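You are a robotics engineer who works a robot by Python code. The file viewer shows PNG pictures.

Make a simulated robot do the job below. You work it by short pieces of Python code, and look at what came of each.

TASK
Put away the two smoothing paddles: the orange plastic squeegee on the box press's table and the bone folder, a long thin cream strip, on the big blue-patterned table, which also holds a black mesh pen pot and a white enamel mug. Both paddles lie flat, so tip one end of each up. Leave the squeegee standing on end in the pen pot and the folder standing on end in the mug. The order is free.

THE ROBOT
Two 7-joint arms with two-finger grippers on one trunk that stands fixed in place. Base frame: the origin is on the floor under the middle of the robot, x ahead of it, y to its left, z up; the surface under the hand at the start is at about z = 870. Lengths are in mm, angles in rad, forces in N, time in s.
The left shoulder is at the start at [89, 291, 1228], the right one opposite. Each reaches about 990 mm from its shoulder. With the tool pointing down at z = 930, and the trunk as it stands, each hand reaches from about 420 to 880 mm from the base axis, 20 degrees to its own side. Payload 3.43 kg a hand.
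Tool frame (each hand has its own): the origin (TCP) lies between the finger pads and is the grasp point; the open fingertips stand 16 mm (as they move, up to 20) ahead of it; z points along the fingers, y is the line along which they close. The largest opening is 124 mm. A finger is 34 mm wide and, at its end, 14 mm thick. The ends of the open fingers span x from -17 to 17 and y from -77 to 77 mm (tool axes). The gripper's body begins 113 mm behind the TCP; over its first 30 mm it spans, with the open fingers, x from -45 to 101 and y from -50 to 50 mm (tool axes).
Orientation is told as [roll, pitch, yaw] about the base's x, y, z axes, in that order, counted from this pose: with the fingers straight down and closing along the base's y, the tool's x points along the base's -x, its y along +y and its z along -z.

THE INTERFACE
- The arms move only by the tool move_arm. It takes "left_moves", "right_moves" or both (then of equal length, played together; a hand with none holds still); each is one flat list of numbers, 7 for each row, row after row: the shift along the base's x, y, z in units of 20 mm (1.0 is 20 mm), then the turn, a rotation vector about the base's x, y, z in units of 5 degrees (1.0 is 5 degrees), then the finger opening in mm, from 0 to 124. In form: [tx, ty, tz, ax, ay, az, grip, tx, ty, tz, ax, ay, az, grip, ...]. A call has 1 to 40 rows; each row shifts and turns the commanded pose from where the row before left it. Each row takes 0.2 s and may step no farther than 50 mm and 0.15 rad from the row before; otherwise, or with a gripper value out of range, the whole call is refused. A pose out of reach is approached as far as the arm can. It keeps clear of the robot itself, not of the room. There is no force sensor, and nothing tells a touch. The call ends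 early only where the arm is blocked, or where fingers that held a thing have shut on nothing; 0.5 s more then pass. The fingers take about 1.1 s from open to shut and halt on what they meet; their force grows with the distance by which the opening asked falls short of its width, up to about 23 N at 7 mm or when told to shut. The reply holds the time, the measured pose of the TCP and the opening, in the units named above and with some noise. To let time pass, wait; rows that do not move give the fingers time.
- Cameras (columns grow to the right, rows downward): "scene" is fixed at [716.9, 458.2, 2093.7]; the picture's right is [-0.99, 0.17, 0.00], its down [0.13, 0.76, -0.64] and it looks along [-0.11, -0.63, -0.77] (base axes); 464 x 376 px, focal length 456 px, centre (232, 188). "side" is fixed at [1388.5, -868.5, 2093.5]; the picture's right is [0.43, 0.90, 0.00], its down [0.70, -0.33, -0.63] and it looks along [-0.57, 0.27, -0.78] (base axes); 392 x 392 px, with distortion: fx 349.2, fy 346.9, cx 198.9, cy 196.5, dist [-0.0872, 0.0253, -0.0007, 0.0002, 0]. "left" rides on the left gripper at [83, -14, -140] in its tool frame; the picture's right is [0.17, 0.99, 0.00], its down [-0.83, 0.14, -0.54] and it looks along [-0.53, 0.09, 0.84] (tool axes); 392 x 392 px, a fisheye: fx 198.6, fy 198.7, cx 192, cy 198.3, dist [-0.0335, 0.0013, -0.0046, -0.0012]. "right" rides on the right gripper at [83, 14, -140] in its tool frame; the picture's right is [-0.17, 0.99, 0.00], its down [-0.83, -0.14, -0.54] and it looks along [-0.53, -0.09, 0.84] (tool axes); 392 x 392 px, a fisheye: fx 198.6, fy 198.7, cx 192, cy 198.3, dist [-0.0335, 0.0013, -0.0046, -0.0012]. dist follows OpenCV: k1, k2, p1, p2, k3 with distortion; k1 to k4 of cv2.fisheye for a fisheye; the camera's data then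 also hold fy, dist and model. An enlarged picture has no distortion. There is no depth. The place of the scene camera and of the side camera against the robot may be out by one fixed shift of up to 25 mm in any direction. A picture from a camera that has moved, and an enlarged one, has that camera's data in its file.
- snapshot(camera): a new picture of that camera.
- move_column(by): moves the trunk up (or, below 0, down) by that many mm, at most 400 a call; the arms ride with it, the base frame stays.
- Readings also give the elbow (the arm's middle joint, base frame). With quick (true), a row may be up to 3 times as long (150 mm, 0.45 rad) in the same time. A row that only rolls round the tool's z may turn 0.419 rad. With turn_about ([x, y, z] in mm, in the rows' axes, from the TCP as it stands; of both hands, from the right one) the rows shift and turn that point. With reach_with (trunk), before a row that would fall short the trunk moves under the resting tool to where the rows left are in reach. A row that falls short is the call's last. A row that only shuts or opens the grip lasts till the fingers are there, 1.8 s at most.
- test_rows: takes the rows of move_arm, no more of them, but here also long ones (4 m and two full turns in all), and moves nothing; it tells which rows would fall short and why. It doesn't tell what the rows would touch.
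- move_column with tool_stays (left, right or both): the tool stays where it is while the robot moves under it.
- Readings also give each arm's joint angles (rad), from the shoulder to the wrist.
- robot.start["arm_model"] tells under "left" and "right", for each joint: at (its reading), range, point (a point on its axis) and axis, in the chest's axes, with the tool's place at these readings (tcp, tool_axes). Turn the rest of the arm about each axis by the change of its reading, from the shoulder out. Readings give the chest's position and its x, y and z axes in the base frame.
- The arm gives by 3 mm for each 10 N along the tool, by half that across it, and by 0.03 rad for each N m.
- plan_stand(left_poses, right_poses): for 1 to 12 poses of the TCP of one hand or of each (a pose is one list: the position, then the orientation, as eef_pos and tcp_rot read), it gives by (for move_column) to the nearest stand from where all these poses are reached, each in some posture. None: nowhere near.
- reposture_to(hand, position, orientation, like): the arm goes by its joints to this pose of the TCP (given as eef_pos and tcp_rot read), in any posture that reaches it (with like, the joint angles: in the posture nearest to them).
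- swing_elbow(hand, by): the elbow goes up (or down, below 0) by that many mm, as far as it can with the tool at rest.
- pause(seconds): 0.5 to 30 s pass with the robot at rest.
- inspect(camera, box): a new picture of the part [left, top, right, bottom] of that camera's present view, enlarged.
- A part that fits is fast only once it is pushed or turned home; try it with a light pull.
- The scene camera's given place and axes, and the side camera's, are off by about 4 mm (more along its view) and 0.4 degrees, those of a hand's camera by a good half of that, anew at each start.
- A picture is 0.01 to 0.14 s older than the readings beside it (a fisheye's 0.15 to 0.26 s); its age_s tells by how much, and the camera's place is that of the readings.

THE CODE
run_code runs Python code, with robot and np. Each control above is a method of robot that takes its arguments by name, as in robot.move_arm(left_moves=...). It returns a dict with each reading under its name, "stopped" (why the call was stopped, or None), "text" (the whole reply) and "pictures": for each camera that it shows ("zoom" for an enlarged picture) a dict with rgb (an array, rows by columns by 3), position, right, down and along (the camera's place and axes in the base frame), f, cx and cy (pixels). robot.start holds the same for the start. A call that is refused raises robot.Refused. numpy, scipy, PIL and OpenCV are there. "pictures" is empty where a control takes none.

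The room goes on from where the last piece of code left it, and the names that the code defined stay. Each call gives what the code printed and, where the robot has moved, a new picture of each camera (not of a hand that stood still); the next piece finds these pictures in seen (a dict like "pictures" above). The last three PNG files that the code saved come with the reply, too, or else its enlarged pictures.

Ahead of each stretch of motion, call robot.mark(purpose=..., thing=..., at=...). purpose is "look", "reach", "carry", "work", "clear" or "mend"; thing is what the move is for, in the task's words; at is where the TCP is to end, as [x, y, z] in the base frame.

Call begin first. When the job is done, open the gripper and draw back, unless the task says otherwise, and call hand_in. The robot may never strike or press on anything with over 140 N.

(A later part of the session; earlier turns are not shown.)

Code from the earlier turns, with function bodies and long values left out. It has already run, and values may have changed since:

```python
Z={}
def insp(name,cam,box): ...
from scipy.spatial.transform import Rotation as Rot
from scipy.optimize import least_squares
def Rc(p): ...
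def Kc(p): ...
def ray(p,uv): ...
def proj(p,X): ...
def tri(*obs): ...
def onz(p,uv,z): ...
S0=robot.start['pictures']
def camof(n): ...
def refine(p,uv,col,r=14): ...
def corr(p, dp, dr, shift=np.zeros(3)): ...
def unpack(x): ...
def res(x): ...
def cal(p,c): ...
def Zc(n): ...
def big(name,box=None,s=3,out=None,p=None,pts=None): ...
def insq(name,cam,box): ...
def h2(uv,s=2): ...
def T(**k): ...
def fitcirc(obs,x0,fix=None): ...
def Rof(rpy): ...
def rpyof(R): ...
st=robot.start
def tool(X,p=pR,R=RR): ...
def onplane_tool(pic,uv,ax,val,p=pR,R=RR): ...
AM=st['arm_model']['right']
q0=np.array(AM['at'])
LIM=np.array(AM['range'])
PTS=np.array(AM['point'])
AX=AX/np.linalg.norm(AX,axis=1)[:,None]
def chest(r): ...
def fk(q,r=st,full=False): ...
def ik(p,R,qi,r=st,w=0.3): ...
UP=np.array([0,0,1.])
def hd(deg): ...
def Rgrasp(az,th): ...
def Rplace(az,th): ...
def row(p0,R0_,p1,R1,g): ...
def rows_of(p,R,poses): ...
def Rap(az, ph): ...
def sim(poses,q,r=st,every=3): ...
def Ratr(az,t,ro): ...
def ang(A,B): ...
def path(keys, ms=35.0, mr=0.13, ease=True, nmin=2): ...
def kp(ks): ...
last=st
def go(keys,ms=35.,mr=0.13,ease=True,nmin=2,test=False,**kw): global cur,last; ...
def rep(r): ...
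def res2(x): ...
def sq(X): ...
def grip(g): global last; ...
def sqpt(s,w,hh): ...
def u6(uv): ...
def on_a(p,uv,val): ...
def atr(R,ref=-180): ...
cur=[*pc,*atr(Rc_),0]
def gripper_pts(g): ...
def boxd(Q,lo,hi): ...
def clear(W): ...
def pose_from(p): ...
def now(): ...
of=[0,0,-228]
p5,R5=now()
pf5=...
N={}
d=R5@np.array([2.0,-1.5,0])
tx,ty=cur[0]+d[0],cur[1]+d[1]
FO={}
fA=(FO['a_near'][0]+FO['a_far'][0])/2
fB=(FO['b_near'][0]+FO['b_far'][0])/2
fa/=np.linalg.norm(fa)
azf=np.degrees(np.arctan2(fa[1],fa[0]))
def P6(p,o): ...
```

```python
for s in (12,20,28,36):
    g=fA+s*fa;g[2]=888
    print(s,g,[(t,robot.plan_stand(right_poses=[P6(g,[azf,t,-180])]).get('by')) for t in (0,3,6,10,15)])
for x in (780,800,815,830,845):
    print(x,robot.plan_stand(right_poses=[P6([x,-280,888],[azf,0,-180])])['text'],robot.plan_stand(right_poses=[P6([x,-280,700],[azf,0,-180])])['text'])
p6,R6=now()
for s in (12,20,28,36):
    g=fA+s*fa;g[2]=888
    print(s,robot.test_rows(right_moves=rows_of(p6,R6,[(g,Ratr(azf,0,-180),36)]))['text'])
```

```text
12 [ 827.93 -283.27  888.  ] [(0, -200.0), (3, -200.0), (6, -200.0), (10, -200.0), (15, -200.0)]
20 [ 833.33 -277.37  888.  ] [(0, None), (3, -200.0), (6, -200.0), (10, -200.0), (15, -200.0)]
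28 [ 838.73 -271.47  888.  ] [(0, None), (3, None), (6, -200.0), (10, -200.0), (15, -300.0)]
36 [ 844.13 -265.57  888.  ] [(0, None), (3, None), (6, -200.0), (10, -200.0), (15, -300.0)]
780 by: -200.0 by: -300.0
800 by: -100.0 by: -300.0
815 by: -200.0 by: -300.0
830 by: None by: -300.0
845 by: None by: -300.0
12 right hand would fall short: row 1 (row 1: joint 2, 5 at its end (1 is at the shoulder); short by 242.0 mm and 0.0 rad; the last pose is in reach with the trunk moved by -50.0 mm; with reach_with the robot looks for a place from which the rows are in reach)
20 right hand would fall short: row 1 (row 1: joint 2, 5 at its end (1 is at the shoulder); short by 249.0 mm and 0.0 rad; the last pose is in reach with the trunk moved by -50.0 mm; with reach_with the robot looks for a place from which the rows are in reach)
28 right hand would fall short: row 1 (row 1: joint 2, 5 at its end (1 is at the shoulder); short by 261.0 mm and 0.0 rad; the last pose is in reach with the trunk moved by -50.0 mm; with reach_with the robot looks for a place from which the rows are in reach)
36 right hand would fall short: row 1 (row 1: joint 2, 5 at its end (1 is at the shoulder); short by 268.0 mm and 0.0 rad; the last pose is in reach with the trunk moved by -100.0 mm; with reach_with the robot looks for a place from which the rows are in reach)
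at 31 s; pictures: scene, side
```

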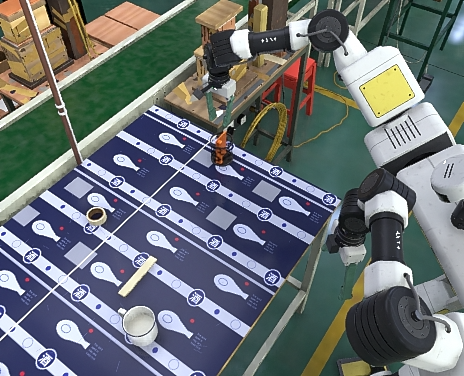

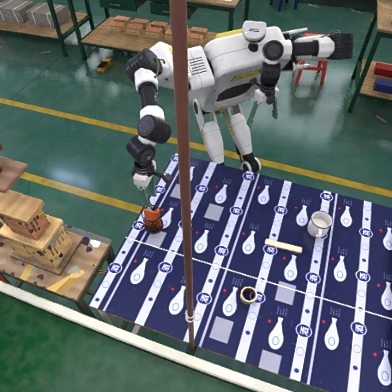

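```python
import re
for x in (810,820,825,830,840,845,850,855,860,865,870,880,890):
    t=robot.test_rows(right_moves=rows_of(p6,R6,[(np.array([x,-270,888.]),Ratr(azf,0,-180),36)]))['text']
    print(x,t.split(';')[2] if t.count(';')>1 else t)
rng=np.random.default_rng(0)
def allik(p,R,r,n=25):
    out=[]
    for i in range(n):
        qi=rng.uniform(LIM[:,0],LIM[:,1]);q,e=ik(p,R,qi,r,w=0.05)
        out.append((e,q))
    return sorted(out,key=lambda a:a[0])
for x in (815,825,835):
    o=allik(np.array([x,-270,888.]),Ratr(azf,0,-180),last,16)
    print(x)
    for e,q in o[:6]: print('  ',round(e,1),q,fk(q,last,True)[2][3].round(0))
```

```text
810  another posture of the arm reaches the last pose
820  another posture of the arm reaches the last pose
825  another posture of the arm reaches the last pose
830  the last pose is in reach with the trunk moved by -50.0 mm
840  the last pose is in reach with the trunk moved by -100.0 mm
845  the last pose is in reach with the trunk moved by -100.0 mm
850  the last pose is in reach with the trunk moved by -150.0 mm
855  the last pose is in reach with the trunk moved by -150.0 mm
860  the last pose is in reach with the trunk moved by -150.0 mm
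865  the last pose is in reach with the trunk moved by -200.0 mm
870  the last pose is in reach with the trunk moved by -250.0 mm
880  no clear posture reaches the last pose from here
890  no clear posture reaches the last pose from here
815
   0.0 [ 1.8   0.01  0.04  0.4  -0.39 -1.65  2.68] [ 464. -295. 1137.]
   0.0 [ 1.92 -0.09  0.01  0.16  0.54 -1.52  1.86] [ 471. -258. 1181.]
   18.1 [ 2.19 -0.01 -2.57  0.39 -1.01  0.89 -1.72] [ 474. -270. 1227.]
   18.1 [ 2.19 -0.01 -2.57  0.39 -1.01  0.89 -1.72] [ 474. -270. 1227.]
   18.1 [ 2.19 -0.01 -2.57  0.39 -1.01  0.89 -1.72] [ 474. -270. 1227.]
   18.1 [ 2.19 -0.01 -2.57  0.39 -1.01  0.89 -1.72] [ 474. -270. 1227.]
825
   0.0 [ 1.92 -0.03 -0.    0.16  0.06 -1.53  2.28] [ 472. -277. 1181.]
   0.0 [ 1.89 -0.02 -0.01  0.21 -0.03 -1.55  2.36] [ 471. -281. 1172.]
   0.0 [ 1.89 -0.02 -0.01  0.21 -0.02 -1.55  2.36] [ 471. -281. 1172.]
   0.0 [ 1.9  -0.03 -0.01  0.19  0.06 -1.54  2.29] [ 471. -278. 1176.]
   0.0 [ 1.89 -0.02 -0.01  0.21 -0.02 -1.55  2.36] [ 471. -281. 1172.]
   23.4 [ 2.18 -0.01 -2.57  0.38 -0.98  0.88 -1.7 ] [ 474. -270. 1225.]
835
   6.2 [ 1.91 -0.03 -0.01  0.17  0.   -1.51  2.34] [ 472. -280. 1179.]
   6.2 [ 1.91 -0.03 -0.01  0.17  0.   -1.51  2.34] [ 472. -280. 1179.]
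   6.2 [ 1.91 -0.03 -0.01  0.17  0.   -1.51  2.34] [ 472. -280. 1179.]
   6.2 [ 1.91 -0.03 -0.01  0.17  0.   -1.51  2.34] [ 472. -280. 1179.]
   28.6 [ 2.18 -0.01 -2.57  0.37 -0.96  0.88 -1.69] [ 474. -271. 1223.]
   28.6 [ 2.18 -0.01 -2.57  0.37 -0.96  0.88 -1.69] [ 474. -271. 1223.]
at 31 s; pictures: scene, side
```

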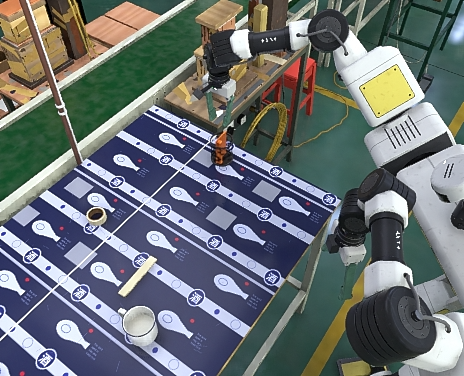

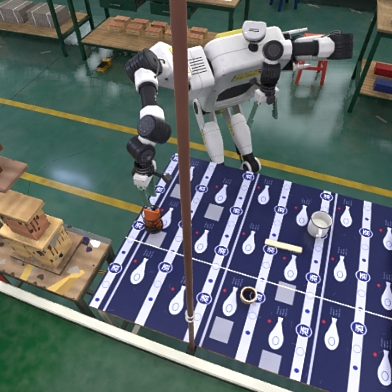

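```python
post=tri((cal(S0['scene'],'scene'),(80,163)),(cal(S0['side'],'side'),(192,351)));print('post',post)
mugf=fitcirc({'sc_mug':[(470,77),(686,270),(420,527),(209,320),(268,178),(620,132),(630,428),(262,467)],'sd_mug':[(370,108),(655,335),(490,476),(198,250),(540,157),(300,420),(600,440),(250,148)],'l_fo2':[(545,338),(442,385),(650,398),(550,440)]},[860,-65,945,42]);print(mugf)
qn=np.array(last['right_joint angles'])
def ikq3(p,R,qi,r,q3):
    def f(q):
        a,b=fk(q,r);return np.r_[a-p,200*Rot.from_matrix(b@R.T).as_rotvec(),100*(q[2]-q3)]
    s=least_squares(f,np.clip(qi,LIM[:,0]+1e-3,LIM[:,1]-1e-3),bounds=(LIM[:,0],LIM[:,1]));return s.x,np.linalg.norm(s.fun)
def jline(qa,qb,r,show=False):
    pa=fk(qa,r)[0];pb=fk(qb,r)[0];u=(pb-pa)/np.linalg.norm(pb-pa);dev=0;zmin=1e9;cm={}
    for t in np.linspace(0,1,21):
        p,R,js=fk(qa+(qb-qa)*t,r,True);d=p-pa;d=d-np.clip(d@u,0,np.linalg.norm(pb-pa))*u
        dev=max(dev,np.linalg.norm(d));zmin=min(zmin,p[2]);c=clear(p+gripper_pts(36)@R.T)
        for k in c: cm[k]=min(cm.get(k,1e9),round(c[k]))
        if show: print(round(t,2),p.round(0),R[:,2],js[3].round(0),js[5].round(0))
    return round(dev),round(zmin),cm
for pp_,tl in [([790,-300,1100.],8),([740,-330,1100.],25),([760,-330,1100.],45)]:
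  for q3 in (0.3,0,-0.5,-1.0,-1.5,-2.0,-2.4):
    q,e=ikq3(np.array(pp_),Ratr(azf,tl,0),np.array([2.2,0.3,q3,0.7,-0.8,-1.2-q3*0.7,-0.5-q3]),last,q3)
    print(pp_,tl,q,round(e,1),jline(qn,q,last) if e<1 else '')
```

```text
post (array([1071.48, -747.54,  853.77]), [9.4, 9.4])
(array([863.54, -63.37, 948.45,  42.98]), np.float64(1.0122940095953084))
[790, -300, 1100.0] 8 [ 2.24  0.15  0.31  0.03 -1.26 -1.8   0.29] 2.1 
[790, -300, 1100.0] 8 [ 2.26  0.16  0.1   0.03 -1.47 -1.59  0.49] 21.8 
[790, -300, 1100.0] 8 [ 2.29  0.15 -0.28  0.03 -1.47 -1.23  0.52] 45.9 
[790, -300, 1100.0] 8 [ 2.34  0.51 -1.45  0.96 -1.47  0.06  1.22] 70.7 
[790, -300, 1100.0] 8 [ 2.45  0.39 -1.73  0.81 -1.47  0.28  1.2 ] 40.5 
[790, -300, 1100.0] 8 [ 2.51  0.22 -2.06  0.58 -1.47  0.59  1.1 ] 17.5 
[790, -300, 1100.0] 8 [ 2.53  0.11 -2.42  0.51 -1.35  0.94  1.14] 8.2 
[740, -330, 1100.0] 25 [ 2.21  0.27  0.47  0.03 -1.47 -1.73  0.36] 56.7 
[740, -330, 1100.0] 25 [ 2.22  0.27  0.24  0.03 -1.47 -1.52  0.37] 66.7 
[740, -330, 1100.0] 25 [ 2.26  0.27 -0.18  0.03 -1.47 -1.13  0.41] 85.7 
[740, -330, 1100.0] 25 [ 2.19  0.78 -1.19  1.31 -1.47  0.06  1.3 ] 30.1 
[740, -330, 1100.0] 25 [ 2.38  0.7  -1.5   1.18 -1.45  0.23  1.28] 0.0 (204, 884, {'table': 0, 'press': 101, 'stack': 100, 'hose': 92, 'pot': 0})
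[740, -330, 1100.0] 25 [ 2.63  0.69 -2.    1.29 -1.12  0.49  1.46] 0.0 (218, 868, {'table': 0, 'press': 92, 'stack': 104, 'hose': 90, 'pot': 0})
[740, -330, 1100.0] 25 [ 2.81  0.61 -2.4   1.37 -0.77  0.64  1.67] 0.0 (242, 847, {'table': 0, 'press': 87, 'stack': 106, 'hose': 69, 'pot': 0})
[760, -330, 1100.0] 45 [ 2.15  0.38  0.41  0.03 -1.47 -1.29  0.19] 63.6 
[760, -330, 1100.0] 45 [ 2.18  0.39  0.16  0.03 -1.47 -1.06  0.22] 69.7 
[760, -330, 1100.0] 45 [ 2.22  0.38 -0.37  0.03 -1.47 -0.54  0.31] 80.2 
[760, -330, 1100.0] 45 [ 2.01  0.86 -1.    1.35 -1.29  0.1   1.22] 0.0 (158, 935, {'table': 27, 'press': 127, 'stack': 101, 'hose': 117, 'pot': 0})
[760, -330, 1100.0] 45 [ 2.28  0.93 -1.5   1.42 -1.01  0.29  1.37] 0.0 (172, 924, {'table': 15, 'press': 123, 'stack': 102, 'hose': 106, 'pot': 0})
[760, -330, 1100.0] 45 [ 2.57  0.91 -2.    1.47 -0.71  0.42  1.54] 0.0 (189, 901, {'table': 0, 'press': 104, 'stack': 101, 'hose': 93, 'pot': 0})
[760, -330, 1100.0] 45 [ 2.77  0.83 -2.4   1.51 -0.4   0.49  1.72] 0.0 (206, 874, {'table': 0, 'press': 86, 'stack': 103, 'hose': 75, 'pot': 0})
at 31 s; pictures: none, as the robot has not moved
```

```python
def rodr(a,t):
    K=np.array([[0,-a[2],a[1]],[a[2],0,-a[0]],[-a[1],a[0],0]]);return np.eye(3)+np.sin(t)*K+(1-np.cos(t))*K@K
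TCPm=np.array(AM['tcp']);TAX=np.array(AM['tool_axes']).T
def fk(q,r=st,full=False):
    R=np.eye(3);t=np.zeros(3);js=[]
    for i in range(7):
        js.append(R@PTS[i]+t);Ri=rodr(AX[i],q[i]-q0[i]);t=t+R@(PTS[i]-Ri@PTS[i]);R=R@Ri
    cp,cR=chest(r);p=cp+cR@(R@TCPm+t);Rt=cR@R@TAX
    return (p,Rt,np.array([cp+cR@j for j in js])) if full else (p,Rt)
pa=fk(qn,last)[0];pe=np.array([800,-300,1090.]);u=(pe-pa)/np.linalg.norm(pe-pa)
def cost1(qb,q2t):
    r=[]
    for t in np.linspace(0.125,1,8):
        p,R=fk(qn+(qb-qn)*t,last);d=p-pa;d=d-max(d@u,0)*u
        r+=list(d*0.5)+[3*max(0,1050-p[2])]
    r+=list(60*(R[:,2]+UP))+[300*(qb[1]-q2t),200*max(0,qb[5]+0.45),1*(qb[6]+0.3)]
    return r
for q2t in (1.2,1.0,0.8,0.6,0.4):
    s=least_squares(cost1,np.array([1.5,q2t,-0.4,1.6,-1.0,-0.6,-0.3]),args=(q2t,),bounds=(LIM[:,0]+0.1,LIM[:,1]-0.1))
    qb=s.x;p,R,js=fk(qb,last,True);print(qb,p.round(0),np.round(atr(R,0)),js[3].round(0),jline(qn,qb,last))
```

```text
[ 0.57  1.22  0.68  1.83 -1.37 -0.37  0.12] [ 583. -685. 1105.] [ -7.  53. -86.] [ 115. -659. 1118.] (29, 1048, {'table': 148, 'press': 205, 'stack': 205, 'hose': 231, 'pot': 51})
[ 0.59  1.02  0.84  1.81 -1.37 -0.38  0.23] [ 577. -699. 1097.] [ -4.  61. -65.] [ 116. -631. 1049.] (28, 1047, {'table': 145, 'press': 207, 'stack': 191, 'hose': 232, 'pot': 48})
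[ 0.64  0.82  0.97  1.82 -1.37 -0.4   0.27] [ 571. -704. 1087.] [ -3.  69. -49.] [ 127. -589.  987.] (28, 1047, {'table': 145, 'press': 210, 'stack': 185, 'hose': 235, 'pot': 48})
[ 0.7   0.61  1.08  1.85 -1.37 -0.42  0.28] [ 564. -700. 1072.] [ -4.  76. -38.] [ 147. -536.  936.] (29, 1047, {'table': 137, 'press': 212, 'stack': 184, 'hose': 207, 'pot': 47})
[ 0.77  0.42  1.19  1.9  -1.37 -0.44  0.3 ] [ 557. -689. 1055.] [ -6.  83. -27.] [ 172. -474.  899.] (35, 1047, {'table': 92, 'press': 205, 'stack': 186, 'hose': 186, 'pot': 47})
at 31 s; pictures: none, as the robot has not moved
```

```python
def cost2(qb,prog,zt):
    r=[]
    for t in np.linspace(0.125,1,8):
        p,R=fk(qn+(qb-qn)*t,last);d=p-pa;d=d-max(d@u,0)*u
        r+=list(d*0.3)+[3*max(0,zt-p[2])]
    r+=list(120*(R[:,2]+UP))+[3*((p-pa)@u-prog),300*max(0,qb[1]-1.1),300*max(0,1.1-qb[0]),200*max(0,qb[5]+0.4),20*(qb[6]+0.2)]
    return r
for prog in (100,200,300,380,450):
    s=least_squares(cost2,np.array([1.5,0.8,0,1.6,-1.0,-0.6,-0.3]),args=(prog,1045),bounds=(LIM[:,0]+0.08,LIM[:,1]-0.08))
    qb=s.x;p,R,js=fk(qb,last,True);print(qb,p.round(0),np.round(atr(R,0)),js[3].round(0),jline(qn,qb,last))
def cost3(x,pe_):
    qm,qb=x[:7],x[7:];r=[];u_=(pe_-pa)/np.linalg.norm(pe_-pa);prev=fk(qn,last)
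    for a,b in ((qn,qm),(qm,qb)):
        for t in np.linspace(0.2,1,5):
            p,R=fk(a+(b-a)*t,last)
            r+=list((p-prev[0])*1.0)+list(120*(R[:,2]-prev[1][:,2]))+list(40*(R[:,0]-prev[1][:,0]))+[3*max(0,1050-p[2])];prev=(p,R)
    r+=list(3*(p-pe_))+list(80*(R[:,2]+UP))+list(100*(R[:,1]-hd(azf+90)))+[200*max(0,qb[5]+0.8)]
    return r
for pe_ in ([800,-300,1090.],[800,-300,1060.]):
    s=least_squares(cost3,np.r_[[1.0,1.5,-0.2,1.9,-1.2,0,-0.8],[1.5,0.35,-0.3,1.2,-0.6,-1.2,0]],args=(np.array(pe_),),bounds=(np.tile(LIM[:,0]+0.08,2),np.tile(LIM[:,1]-0.08,2)))
    for a,b in ((qn,s.x[:7]),(s.x[:7],s.x[7:])):
        p,R,js=fk(b,last,True);print(b,p.round(0),np.round(atr(R,0)),js[3].round(0),jline(a,b,last))
```

```text
[ 1.07  1.19  0.15  1.71 -1.39 -0.33 -0.2 ] [ 649. -617. 1094.] [  4.  51. -99.] [ 185. -650. 1125.] (71, 1042, {'table': 136, 'press': 182, 'stack': 193, 'hose': 212, 'pot': 39})
[ 1.33  1.16 -0.07  1.84 -1.39 -0.28 -0.2 ] [ 669. -515. 1146.] [  13.   55. -106.] [ 221. -642. 1140.] (71, 1041, {'table': 136, 'press': 192, 'stack': 216, 'hose': 213, 'pot': 39})
[ 1.73  1.09 -0.42  1.88 -1.39 -0.22 -0.2 ] [ 686. -411. 1213.] [  21.   59. -113.] [ 274. -627. 1184.] (89, 1038, {'table': 133, 'press': 193, 'stack': 208, 'hose': 211, 'pot': 36})
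[ 1.91  0.94 -0.5   1.78 -1.39 -0.19 -0.2 ] [ 713. -337. 1273.] [  30.   63. -109.] [ 329. -592. 1205.] (93, 1034, {'table': 127, 'press': 185, 'stack': 196, 'hose': 205, 'pot': 30})
[ 2.02  0.78 -0.51  1.65 -1.39 -0.17 -0.2 ] [ 732. -270. 1329.] [  37.   67. -105.] [ 375. -550. 1227.] (96, 1030, {'table': 122, 'press': 177, 'stack': 182, 'hose': 202, 'pot': 25})
[ 0.81  1.59 -0.13  1.7  -0.76  0.55 -0.33] [ 608. -526. 1095.] [ 43.  58. -90.] [ 119. -675. 1241.] (24, 1058, {'table': 150, 'press': 220, 'stack': 218, 'hose': 243, 'pot': 53})
[ 1.33  0.36  0.15  1.64 -1.39 -0.76  0.84] [ 793. -306. 1089.] [ 26.  65. -12.] [ 364. -430.  996.] (56, 1062, {'table': 146, 'press': 277, 'stack': 255, 'hose': 303, 'pot': 83})
[ 0.83  1.59 -0.14  1.7  -0.79  0.53 -0.35] [ 606. -526. 1090.] [ 43.  57. -90.] [ 119. -675. 1239.] (26, 1057, {'table': 148, 'press': 219, 'stack': 218, 'hose': 242, 'pot': 51})
[ 1.3   0.33  0.18  1.62 -1.39 -0.78  0.77] [ 792. -306. 1061.] [ 26.  64. -13.] [ 358. -421.  985.] (55, 1048, {'table': 132, 'press': 276, 'stack': 258, 'hose': 300, 'pot': 78})
at 31 s; pictures: none, as the robot has not moved
```

```python
def ikq5(p,R,qi,r,q5):
    def f(q):
        a,b=fk(q,r);return np.r_[a-p,200*Rot.from_matrix(b@R.T).as_rotvec(),100*(q[4]-q5)]
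    s=least_squares(f,np.clip(qi,LIM[:,0]+1e-3,LIM[:,1]-1e-3),bounds=(LIM[:,0],LIM[:,1]));return s.x,np.linalg.norm(s.fun)
def Rlean(t): return Rot.from_rotvec([0,-np.radians(t),0]).as_matrix()@Ratr(azf,0,0)
def optvia(qa,qb,init):
    n=len(init)
    def c(x):
        Q=[qa]+list(x.reshape(n,7))+[qb];r=[];prev=fk(qa,last)
        for a,b in zip(Q,Q[1:]):
            r+=list(12*(b-a))
            for t in np.linspace(0.2,1,5):
                p,R,js=fk(a+(b-a)*t,last,True)
                r+=list((p-prev[0])*1.0)+list(120*(R[:,2]-prev[1][:,2]))+list(50*(R[:,0]-prev[1][:,0]))+[3*max(0,1045-p[2]),2*max(0,1030-js[3][2])];prev=(p,R)
        return r
    s=least_squares(c,np.ravel(init),bounds=(np.tile(LIM[:,0]+0.08,n),np.tile(LIM[:,1]-0.08,n)))
    Q=[qa]+list(s.x.reshape(n,7))+[qb];print('cost',round(s.cost))
    for a,b in zip(Q,Q[1:]):
        p,R,js=fk(b,last,True);print('  ',b,p.round(0),np.round(atr(R,0)),js[3].round(0),jline(a,b,last))
    return Q
sols={}
for tl,q5 in [(8,0),(8,-0.5),(15,-0.5),(15,-0.9),(25,-1.0)]:
    qb,e=ikq5(np.array([830,-280,1050.]),Rlean(tl),np.array([1.8,0.05,0,0.6,q5,-1.6,-0.8-q5]),last,q5);print(tl,q5,qb,e)
    if e<1:
        sols[tl,q5,1]=optvia(qn,qb,[[0.9,1.4,-0.1,1.8,-1.0,0.3,-0.5]])
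        sols[tl,q5,2]=optvia(qn,qb,[[0.8,1.6,-0.1,1.7,-0.8,0.5,-0.5],[1.5,0.6,-0.3,1.4,-1.3,-0.6,0.3]])
```

```text
8 0 [ 1.85 -0.01 -0.01  0.77 -0.   -1.92 -0.81] 6.904871965593054e-13
cost 38423
   [ 1.38  0.38  0.74  1.68 -1.39 -1.3  -1.71] [ 720. -646. 1140.] [ -17.   66. -149.] [ 362. -452. 1008.] (106, 1070, {'table': 165, 'press': 192, 'stack': 177, 'hose': 242, 'pot': 75})
   [ 1.85 -0.01 -0.01  0.77 -0.   -1.92 -0.81] [ 830. -280. 1050.] [ -0.   8. -48.] [ 467. -285. 1154.] (77, 1050, {'table': 153, 'press': 348, 'stack': 322, 'hose': 381, 'pot': 175})
cost 21175
   [ 0.87  1.61 -0.07  1.67 -0.96  0.19 -1.41] [ 621. -625. 1099.] [  16.   48. -166.] [ 116. -675. 1249.] (42, 1072, {'table': 175, 'press': 212, 'stack': 219, 'hose': 254, 'pot': 78})
   [ 1.44  0.32  0.26  1.59 -1.39 -1.52 -0.91] [ 788. -494. 1100.] [ -20.   55. -129.] [ 389. -420. 1023.] (63, 1079, {'table': 168, 'press': 296, 'stack': 266, 'hose': 327, 'pot': 108})
   [ 1.85 -0.01 -0.01  0.77 -0.   -1.92 -0.81] [ 830. -280. 1050.] [ -0.   8. -48.] [ 467. -285. 1154.] (45, 1050, {'table': 154, 'press': 457, 'stack': 465, 'hose': 476, 'pot': 243})
8 -0.5 [ 1.88 -0.02  0.17  0.69 -0.5  -1.91 -0.4 ] 3.1750028286639626e-13
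cost 38275
   [ 1.37  0.39  0.74  1.67 -1.39 -1.24 -1.63] [ 724. -644. 1140.] [ -15.   67. -143.] [ 357. -458. 1007.] (104, 1069, {'table': 166, 'press': 191, 'stack': 178, 'hose': 243, 'pot': 74})
   [ 1.88 -0.02  0.17  0.69 -0.5  -1.91 -0.4 ] [ 830. -280. 1050.] [ -0.   8. -48.] [ 470. -290. 1168.] (75, 1049, {'table': 149, 'press': 348, 'stack': 314, 'hose': 379, 'pot': 171})
cost 21104
   [ 0.85  1.56 -0.03  1.63 -0.99  0.22 -1.39] [ 623. -625. 1096.] [  20.   50. -159.] [ 121. -675. 1233.] (41, 1070, {'table': 172, 'press': 210, 'stack': 213, 'hose': 251, 'pot': 75})
   [ 1.44  0.33  0.29  1.55 -1.39 -1.43 -0.85] [ 795. -495. 1093.] [ -15.   54. -121.] [ 387. -425. 1024.] (61, 1073, {'table': 161, 'press': 295, 'stack': 256, 'hose': 325, 'pot': 104})
   [ 1.88 -0.02  0.17  0.69 -0.5  -1.91 -0.4 ] [ 830. -280. 1050.] [ -0.   8. -48.] [ 470. -290. 1168.] (45, 1050, {'table': 150, 'press': 447, 'stack': 451, 'hose': 467, 'pot': 234})
15 -0.5 [ 1.76 -0.04  0.18  0.95 -0.5  -1.92 -0.43] 5.070185202507209e-13
cost 36837
   [ 1.4   0.34  0.79  1.69 -1.39 -1.29 -1.7 ] [ 721. -644. 1151.] [ -16.   68. -144.] [ 369. -442. 1011.] (103, 1075, {'table': 171, 'press': 199, 'stack': 180, 'hose': 248, 'pot': 77})
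   [ 1.76 -0.04  0.18  0.95 -0.5  -1.92 -0.43] [ 830. -280. 1050.] [ -0.  15. -48.] [ 459. -281. 1121.] (62, 1050, {'table': 151, 'press': 356, 'stack': 318, 'hose': 387, 'pot': 180})
cost 20379
   [ 0.83  1.63 -0.08  1.66 -0.9   0.26 -1.35] [ 621. -622. 1098.] [  20.   49. -160.] [ 114. -675. 1257.] (38, 1072, {'table': 174, 'press': 213, 'stack': 218, 'hose': 254, 'pot': 77})
   [ 1.41  0.38  0.26  1.59 -1.39 -1.35 -0.82] [ 792. -495. 1098.] [ -13.   57. -121.] [ 377. -442. 1021.] (58, 1077, {'table': 165, 'press': 297, 'stack': 259, 'hose': 326, 'pot': 105})
   [ 1.76 -0.04  0.18  0.95 -0.5  -1.92 -0.43] [ 830. -280. 1050.] [ -0.  15. -48.] [ 459. -281. 1121.] (41, 1050, {'table': 150, 'press': 445, 'stack': 447, 'hose': 465, 'pot': 232})
15 -0.9 [ 1.83 -0.04  0.31  0.81 -0.9  -1.93 -0.1 ] 4.1941705096215237e-13
cost 36975
   [ 1.38  0.38  0.77  1.67 -1.39 -1.22 -1.6 ] [ 725. -642. 1149.] [ -13.   69. -139.] [ 361. -453. 1009.] (101, 1074, {'table': 171, 'press': 197, 'stack': 180, 'hose': 248, 'pot': 76})
   [ 1.83 -0.04  0.31  0.81 -0.9  -1.93 -0.1 ] [ 830. -280. 1050.] [ -0.  15. -48.] [ 466. -285. 1145.] (64, 1050, {'table': 148, 'press': 353, 'stack': 310, 'hose': 384, 'pot': 173})
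cost 20322
   [ 0.8   1.57 -0.02  1.6  -0.94  0.31 -1.32] [ 624. -618. 1089.] [  25.   51. -151.] [ 121. -675. 1234.] (35, 1066, {'table': 165, 'press': 210, 'stack': 209, 'hose': 249, 'pot': 68})
   [ 1.4   0.44  0.27  1.53 -1.39 -1.17 -0.75] [ 798. -494. 1083.] [  -4.   56. -111.] [ 367. -461. 1022.] (55, 1062, {'table': 149, 'press': 285, 'stack': 241, 'hose': 316, 'pot': 97})
   [ 1.83 -0.04  0.31  0.81 -0.9  -1.93 -0.1 ] [ 830. -280. 1050.] [ -0.  15. -48.] [ 466. -285. 1145.] (45, 1047, {'table': 142, 'press': 415, 'stack': 428, 'hose': 448, 'pot': 215})
25 -1.0 [ 1.69 -0.08  0.33  1.09 -1.   -1.9  -0.06] 2.636995550649159e-13
cost 35561
   [ 1.15  0.84  0.41  1.6  -1.39 -0.41 -1.1 ] [ 709. -581. 1125.] [  13.   67. -126.] [ 251. -586. 1041.] (60, 1047, {'table': 143, 'press': 181, 'stack': 193, 'hose': 225, 'pot': 51})
   [ 1.69 -0.08  0.33  1.09 -1.   -1.9  -0.06] [ 830. -280. 1050.] [ -0.  25. -48.] [ 451. -271. 1096.] (97, 1037, {'table': 127, 'press': 336, 'stack': 296, 'hose': 365, 'pot': 148})
cost 18491
   [ 0.77  1.04  0.6   1.67 -1.39 -0.09 -1.47] [ 616. -612. 1085.] [  20.   62. -148.] [ 152. -632. 1060.] (28, 1050, {'table': 149, 'press': 207, 'stack': 214, 'hose': 238, 'pot': 52})
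   [ 1.37  0.63  0.13  1.44 -1.39 -0.73 -0.64] [ 792. -485. 1060.] [  12.   56. -100.] [ 336. -520. 1042.] (35, 1044, {'table': 131, 'press': 278, 'stack': 259, 'hose': 297, 'pot': 87})
   [ 1.69 -0.08  0.33  1.09 -1.   -1.9  -0.06] [ 830. -280. 1050.] [ -0.  25. -48.] [ 451. -271. 1096.] (52, 1049, {'table': 142, 'press': 382, 'stack': 403, 'hose': 412, 'pot': 186})
at 31 s; pictures: none, as the robot has not moved
```

```python
pb=np.array([846,-278,1040.]);Rb=Rlean(8)
qb,e=ikq5(pb,Rb,np.array([1.8,0.05,0,0.6,-0.2,-1.6,-0.6]),last,-0.2);print(qb,e)
Q=optvia(qn,qb,[[0.9,1.4,-0.1,1.8,-1.0,0.3,-0.5]])
dv,zm,cm=jline(Q[0],Q[1],last)
assert cm['pot']>60 and zm>1060
def repost(q,p=None,R=None):
    global last,cur
    if p is None: p,R=fk(q,last)
    U,_,V=np.linalg.svd(R);R=U@V
    r=robot.reposture_to(hand='right',position=[float(v) for v in p],orientation=[float(v) for v in rpyof(R)],like=[float(v) for v in q])
    last=r;cur=[*p,*atr(R,-60),cur[6]];rep(r);return r
gf=fA+22*fa;gf[2]=888
robot.mark(purpose='reach',thing='bone folder',at=[float(v) for v in gf])
r=repost(Q[1])
qa=np.array(r['right_joint angles'])
dv,zm,cm=jline(qa,qb,last);print(dv,zm,cm)
if r['stopped'] is None and zm>1020 and cm['pot']>50:
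    r=repost(qb,pb,Rb)
```

```text
[ 1.91 -0.01  0.05  0.59 -0.2  -1.82 -0.64] 3.8514543620894395e-13
cost 39721
   [ 1.35  0.42  0.71  1.65 -1.39 -1.2  -1.62] [ 727. -642. 1134.] [ -14.   66. -145.] [ 350. -467. 1006.] (104, 1064, {'table': 161, 'press': 186, 'stack': 177, 'hose': 239, 'pot': 71})
   [ 1.91 -0.01  0.05  0.59 -0.2  -1.82 -0.64] [ 846. -278. 1040.] [ -0.   8. -48.] [ 472. -289. 1180.] (81, 1040, {'table': 141, 'press': 345, 'stack': 317, 'hose': 376, 'pot': 167})
stopped None t 35.8
pos [726.2, -641.1, 1134.7] err [-0.73  0.53  1.01] rot err deg [-0.17  0.29 -0.29] grip 35.6
q [1.269, 1.288, -0.351, 1.74, -0.82, -0.595, -0.85] elbow [187.4, -657.9, 1161.5] chest [71.6, 0.3, 1240.4]
129 1042 {'table': 143, 'press': 347, 'stack': 300, 'hose': 378, 'pot': 169}
stopped None t 40.5
pos [846.1, -277.9, 1039.7] err [ 0.1  0.1 -0.3] rot err deg [ 0.09  0.02 -0.09] grip 35.6
q [1.915, -0.01, 0.044, 0.59, -0.178, -1.817, -0.658] elbow [470.9, -287.4, 1182.9] chest [71.7, 0.3, 1240.1]
at 40 s; pictures: scene, right, side
```

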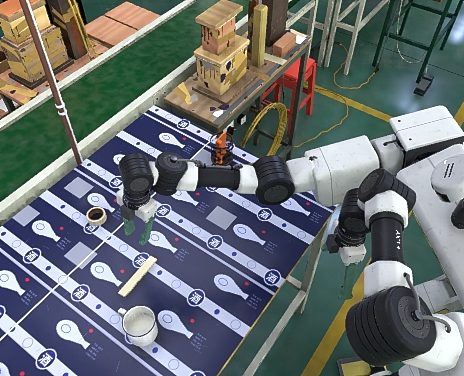

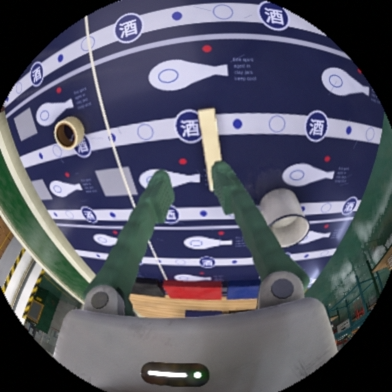

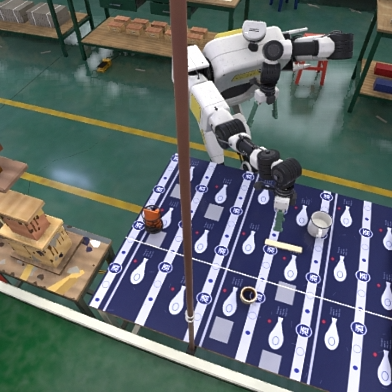

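```python
insq('r_f1','right',[150,90,270,210]);insq('r_mug1','right',[245,175,325,255]);big('r_mug1',s=2)
r=robot.move_column(by=-100);last=r
print(r['text'])
pc,Rn=now();cur=[*pc,*atr(Rn,-48),36];print(cur)
insq('r_f2','right',[140,90,280,230]);big('r_f2',s=2);big('r_f1',s=2)
```

```text
time: 42.3
left_eef_pos: [350.3, -48.0, 990.8]
left_tcp_rot: [-0.003, -0.003, 0.0]
left_gripper_width: 123.9
left_joint angles: [2.697, -0.096, -1.395, 2.002, -1.463, 0.489, -2.545]
left_elbow: [436.2, 223.0, 1318.4]
right_eef_pos: [846.2, -278.0, 943.2]
right_tcp_rot: [-0.102, -0.095, 0.835]
right_gripper_width: 35.6
right_joint angles: [1.909, -0.019, 0.061, 0.766, -0.188, -1.909, -0.66]
right_elbow: [485.0, -283.3, 1052.5]
trunk travel left (down, up): [-284.0, 307.0]
chest position: [89.9, -0.4, 1145.3]
chest axes: [[0.8053, 0.0, -0.5929], [0.0, 1.0, 0.0], [0.5929, 0.0, 0.8053]]
[np.float64(846.2), np.float64(-278.0), np.float64(943.2), np.float64(0.664630116634874), np.float64(7.979897487878016), np.float64(-46.89929819572142), 36]
at 42 s; pictures: scene, right, left, side, r_mug1_big.png, r_f2_big.png, r_f1_big.png
```

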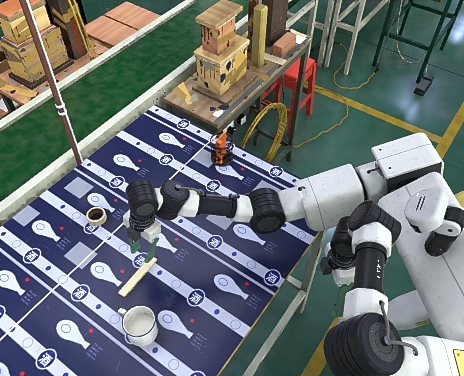

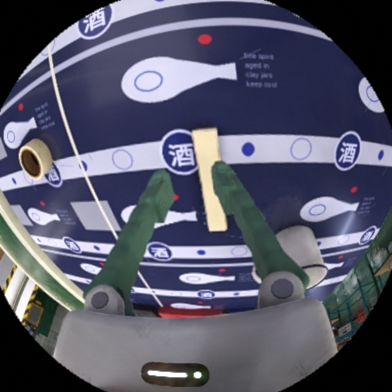

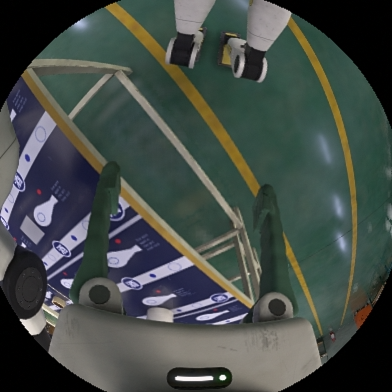

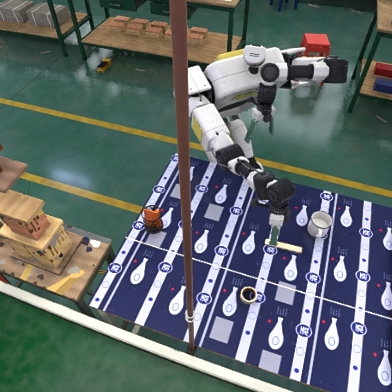

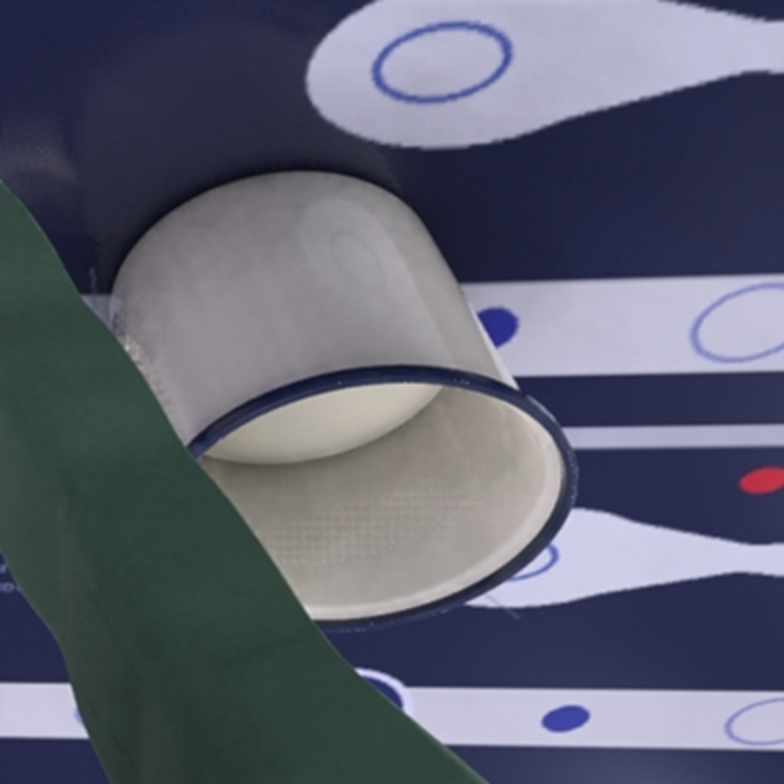

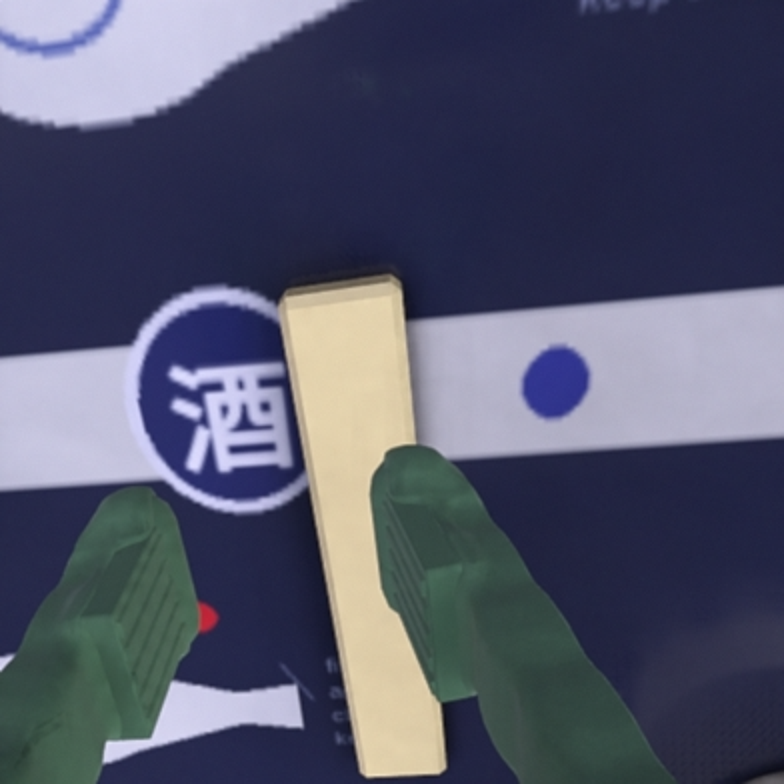

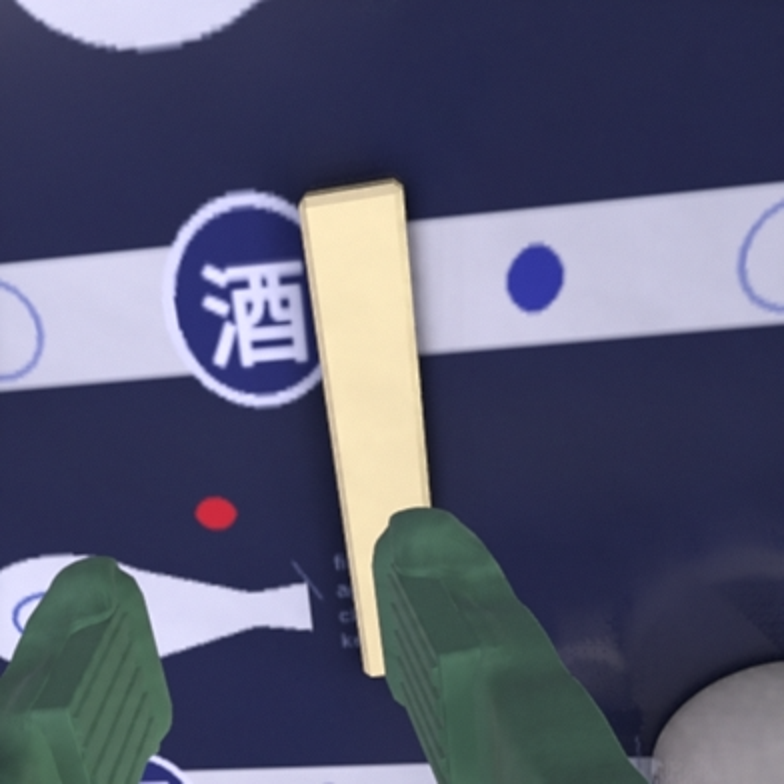

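```python
print('blue',T(r_f2=(555.5,382),r_f1=(535,277),sc_fo2=(791,341),sd_fo2=(227,177)),T(r_f2=(555.5,382),r_f1=(535,277)))
print('red',T(r_f1=(215.5,513),sc_fo2=(229,320),sd_fo2=(394,553)))
G={}
for k,uv,uv1 in [('a_far',(287,308),(308,209)),('a_near',(392,296),(397,197)),('b_far',(367,778),(371,676)),('b_near',(439,775),None)]:
    G[k]=onz(Zc('r_f2'),h2(uv),879.0);print(k,G[k],FO[k][0],onz(Zc('r_f1'),h2(uv1),879.0) if uv1 else '')
print('width',np.linalg.norm(onz(Zc('r_f2'),h2((279,300)),877)-onz(Zc('r_f2'),h2((402,286)),877)))
gA=(G['a_far']+G['a_near'])/2;gB=(G['b_far']+G['b_near'])/2
print(gA,gB,np.degrees(np.arctan2(*(gB-gA)[1::-1])))
print(fitcirc({'sc_mug':[(470,77),(686,270),(420,527),(209,320),(268,178),(620,132),(630,428),(262,467)],'sd_mug':[(370,108),(655,335),(490,476),(198,250),(540,157),(300,420),(600,440),(250,148)],'r_mug1':[(200,445),(290,392),(400,373),(520,400),(571,480),(520,565),(430,612),(330,626)]},[860,-65,945,42]))
print(fitcirc({'sc_mug':[(500,210),(600,228),(655,268),(400,240),(320,310),(283,390)],'sd_mug':[(225,290),(320,273),(420,290),(500,340),(550,410)],'r_mug1':[(210,458),(280,464),(360,446),(435,395)]},[860,-65,880,38]))
print(fk(np.array(last['right_joint angles']),last,True))
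for s in (16,22,28,34):
    gf=gA+s*fa;gf[2]=888
    print(s,gf);go([[*gf,0,0,-azf,36]],ms=15,test=True)
```

```text
blue (array([ 805.37, -239.94,  872.07]), [1.3, 2.1, 0.8, 1.7]) (array([ 808.19, -232.61,  855.59]), [0.7, 0.7])
red (array([ 916.77, -263.68,  871.98]), [1.9, 0.6, 1.6])
a_far [ 827.   -298.04  879.  ] [ 827.72 -299.56  878.74] [ 829.2 -295.7  879. ]
a_near [ 811.08 -282.68  879.  ] [ 811.94 -284.7   879.44] [ 813.17 -280.22  879.  ]
b_far [ 927.07 -188.45  879.  ] [ 926.06 -192.42  879.07] [ 929.44 -187.4   879.  ]
b_near [ 910.99 -173.38  879.  ] [ 909.88 -177.3   879.27] 
width 26.015834099411787
[ 819.04 -290.36  879.  ] [ 919.03 -180.92  879.  ] 47.58548282824973
(array([864.68, -62.55, 952.72,  43.05]), np.float64(3.998278842665677))
(array([864.27, -63.69, 907.51,  36.09]), np.float64(2.754446086748146))
(array([ 846.59, -278.96,  940.93]), array([[-0.67, -0.73,  0.14],
       [-0.74,  0.68,  0.  ],
       [-0.09, -0.1 , -0.99]]), array([[ 106.01, -216.5 , 1133.44],
       [ 106.01, -291.4 , 1133.44],
       [ 216.36, -289.22, 1099.69],
       [ 483.33, -286.09, 1051.7 ],
       [ 743.12, -292.03, 1147.12],
       [ 813.46, -279.26, 1183.63],
       [ 820.92, -279.21, 1129.16]]))
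16 [ 829.84 -278.56  888.  ]
6 rows: every row is in reach
22 [ 833.89 -274.13  888.  ]
6 rows: every row is in reach
28 [ 837.94 -269.7   888.  ]
6 rows: every row is in reach
34 [ 841.99 -265.28  888.  ]
6 rows: every row is in reach
at 42 s; pictures: scene, side
```

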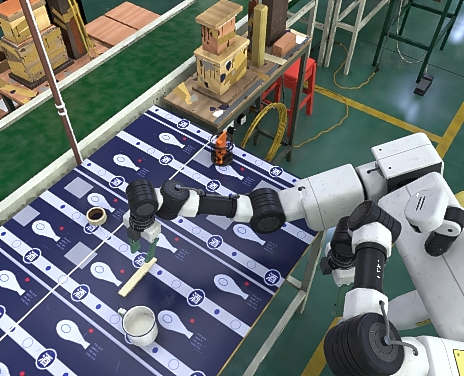

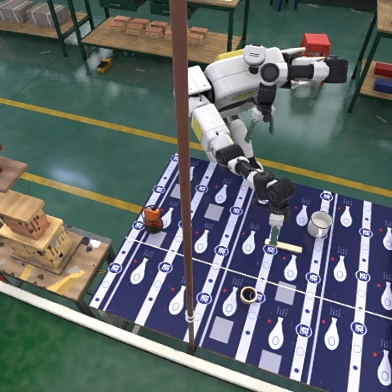

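```python
insq('r_f3','right',[140,100,280,240]);big('r_f3',s=2)
print(pose_from(Z['r_f2'])[0],pose_from(Z['r_f3'])[0],pose_from(seen['right'])[0] if 'right' in seen else '')
insq('sc_f3','scene',[108,215,178,285]);big('sc_f3',s=2)
insq('sd_f3','side',[250,198,310,258]);big('sd_f3',s=2)
```

```text
[ 845.66 -278.54  943.41] [ 845.66 -278.54  943.41] [ 845.66 -278.54  943.41]
at 42 s; pictures: r_f3_big.png, sc_f3_big.png, sd_f3_big.png
```

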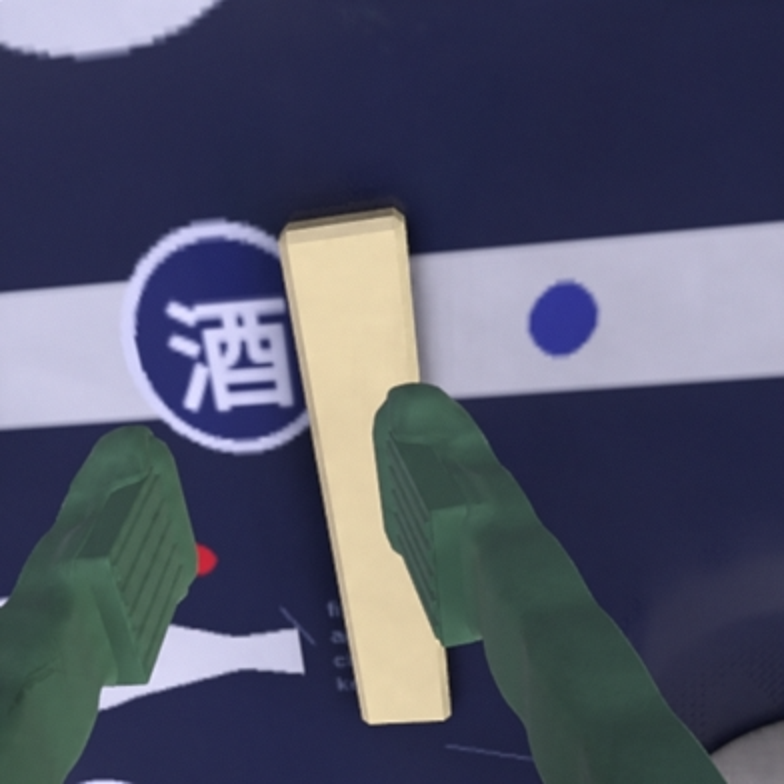

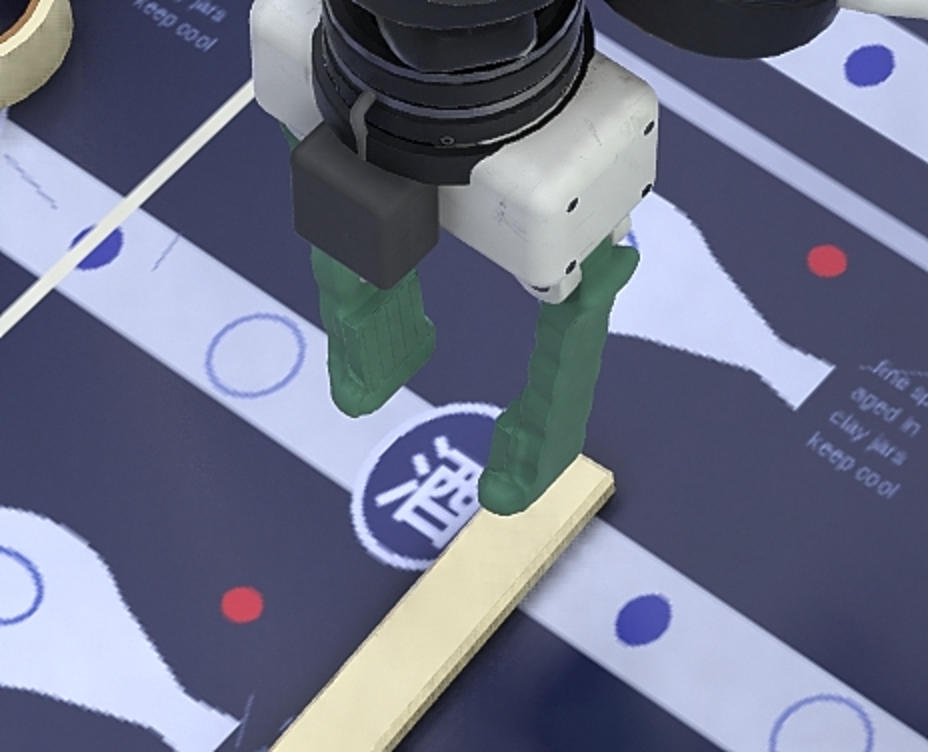

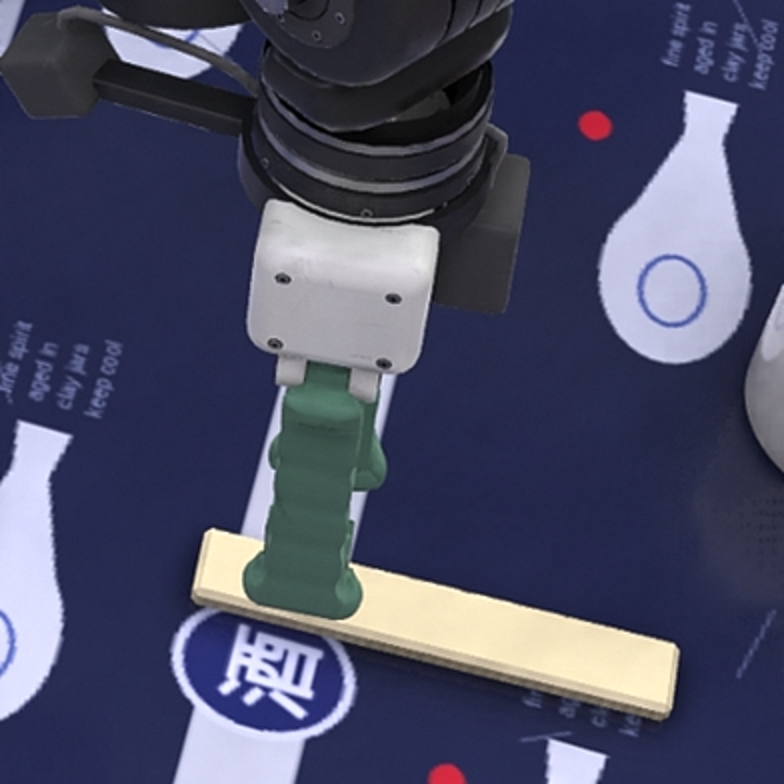

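```python
p7,R7=now()
scr=[('sc_f3',(571,267),(-15,50,-121)),('sc_f3',(647,190),(15,50,-121)),('sd_f3',(275,344),(15,-50,-121)),('sd_f3',(384,363),(-15,-50,-121))]
s=least_squares(lambda d:np.ravel([proj(Zc(n),p7+d+R7@np.array(t))[0]-h2(uv) for n,uv,t in scr]),np.zeros(3));print('tool offset by fixed cams',s.x,s.fun)
tab=T(sc_fo2=(791,341),sd_fo2=(227,177))[0];print('table dot',tab)
ob=[((288,243),FO['a_far'][0]),((396,230),FO['a_near'][0]),((370,724),FO['b_far'][0]),((445,721),FO['b_near'][0]),((563,318),tab)]
s=least_squares(lambda d:np.ravel([proj(Zc('r_f3'),X-d)[0]-h2(uv) for uv,X in ob]),np.zeros(3));print('tool offset by hand cam',s.x+pose_from(Z['r_f3'])[0]-p7,s.fun)
```

```text
tool offset by fixed cams [ 0.06 -1.94 -0.02] [-0.62  0.56 -0.91  0.53 -0.79 -0.78 -0.81 -0.52]
table dot [ 805.58 -241.35  871.03]
tool offset by hand cam [ 1.37 -1.76 -2.81] [ 0.3  -0.48 -0.17 -0.16 -0.64 -0.27 -0.36 -0.14  0.6   0.99]
at 42 s; pictures: none, as the robot has not moved
```

```python
gf=fA+28*fa+[-0.5,1.9,0];gf[2]=889.0;print(gf)
robot.mark(purpose='reach',thing='bone folder',at=[float(v) for v in gf])
go([[gf[0]+0.5,gf[1]-0.5,908,0,1,-azf,36],[*gf,0,0,-azf,36]],ms=14)
insq('r_f4','right',[130,110,260,240]);big('r_f4',s=2)
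insq('sc_f4','scene',[112,240,172,298]);big('sc_f4',s=2)
insq('sd_f4','side',[250,205,306,261]);big('sd_f4',s=2)
```

```text
[ 838.23 -269.57  889.  ]
7 rows: every row is in reach
stopped None t 43.9
pos [836.7, -269.0, 889.2] err [-1.53  0.57  0.2 ] rot err deg [-0.19 -0.21 -0.1 ] grip 35.3
q [1.967, -0.021, 0.033, 0.499, -0.161, -1.831, -0.66] elbow [487.5, -284.9, 1072.5] chest [89.9, -0.3, 1145.4]
at 44 s; pictures: scene, right, side, r_f4_big.png, sc_f4_big.png, sd_f4_big.png
```

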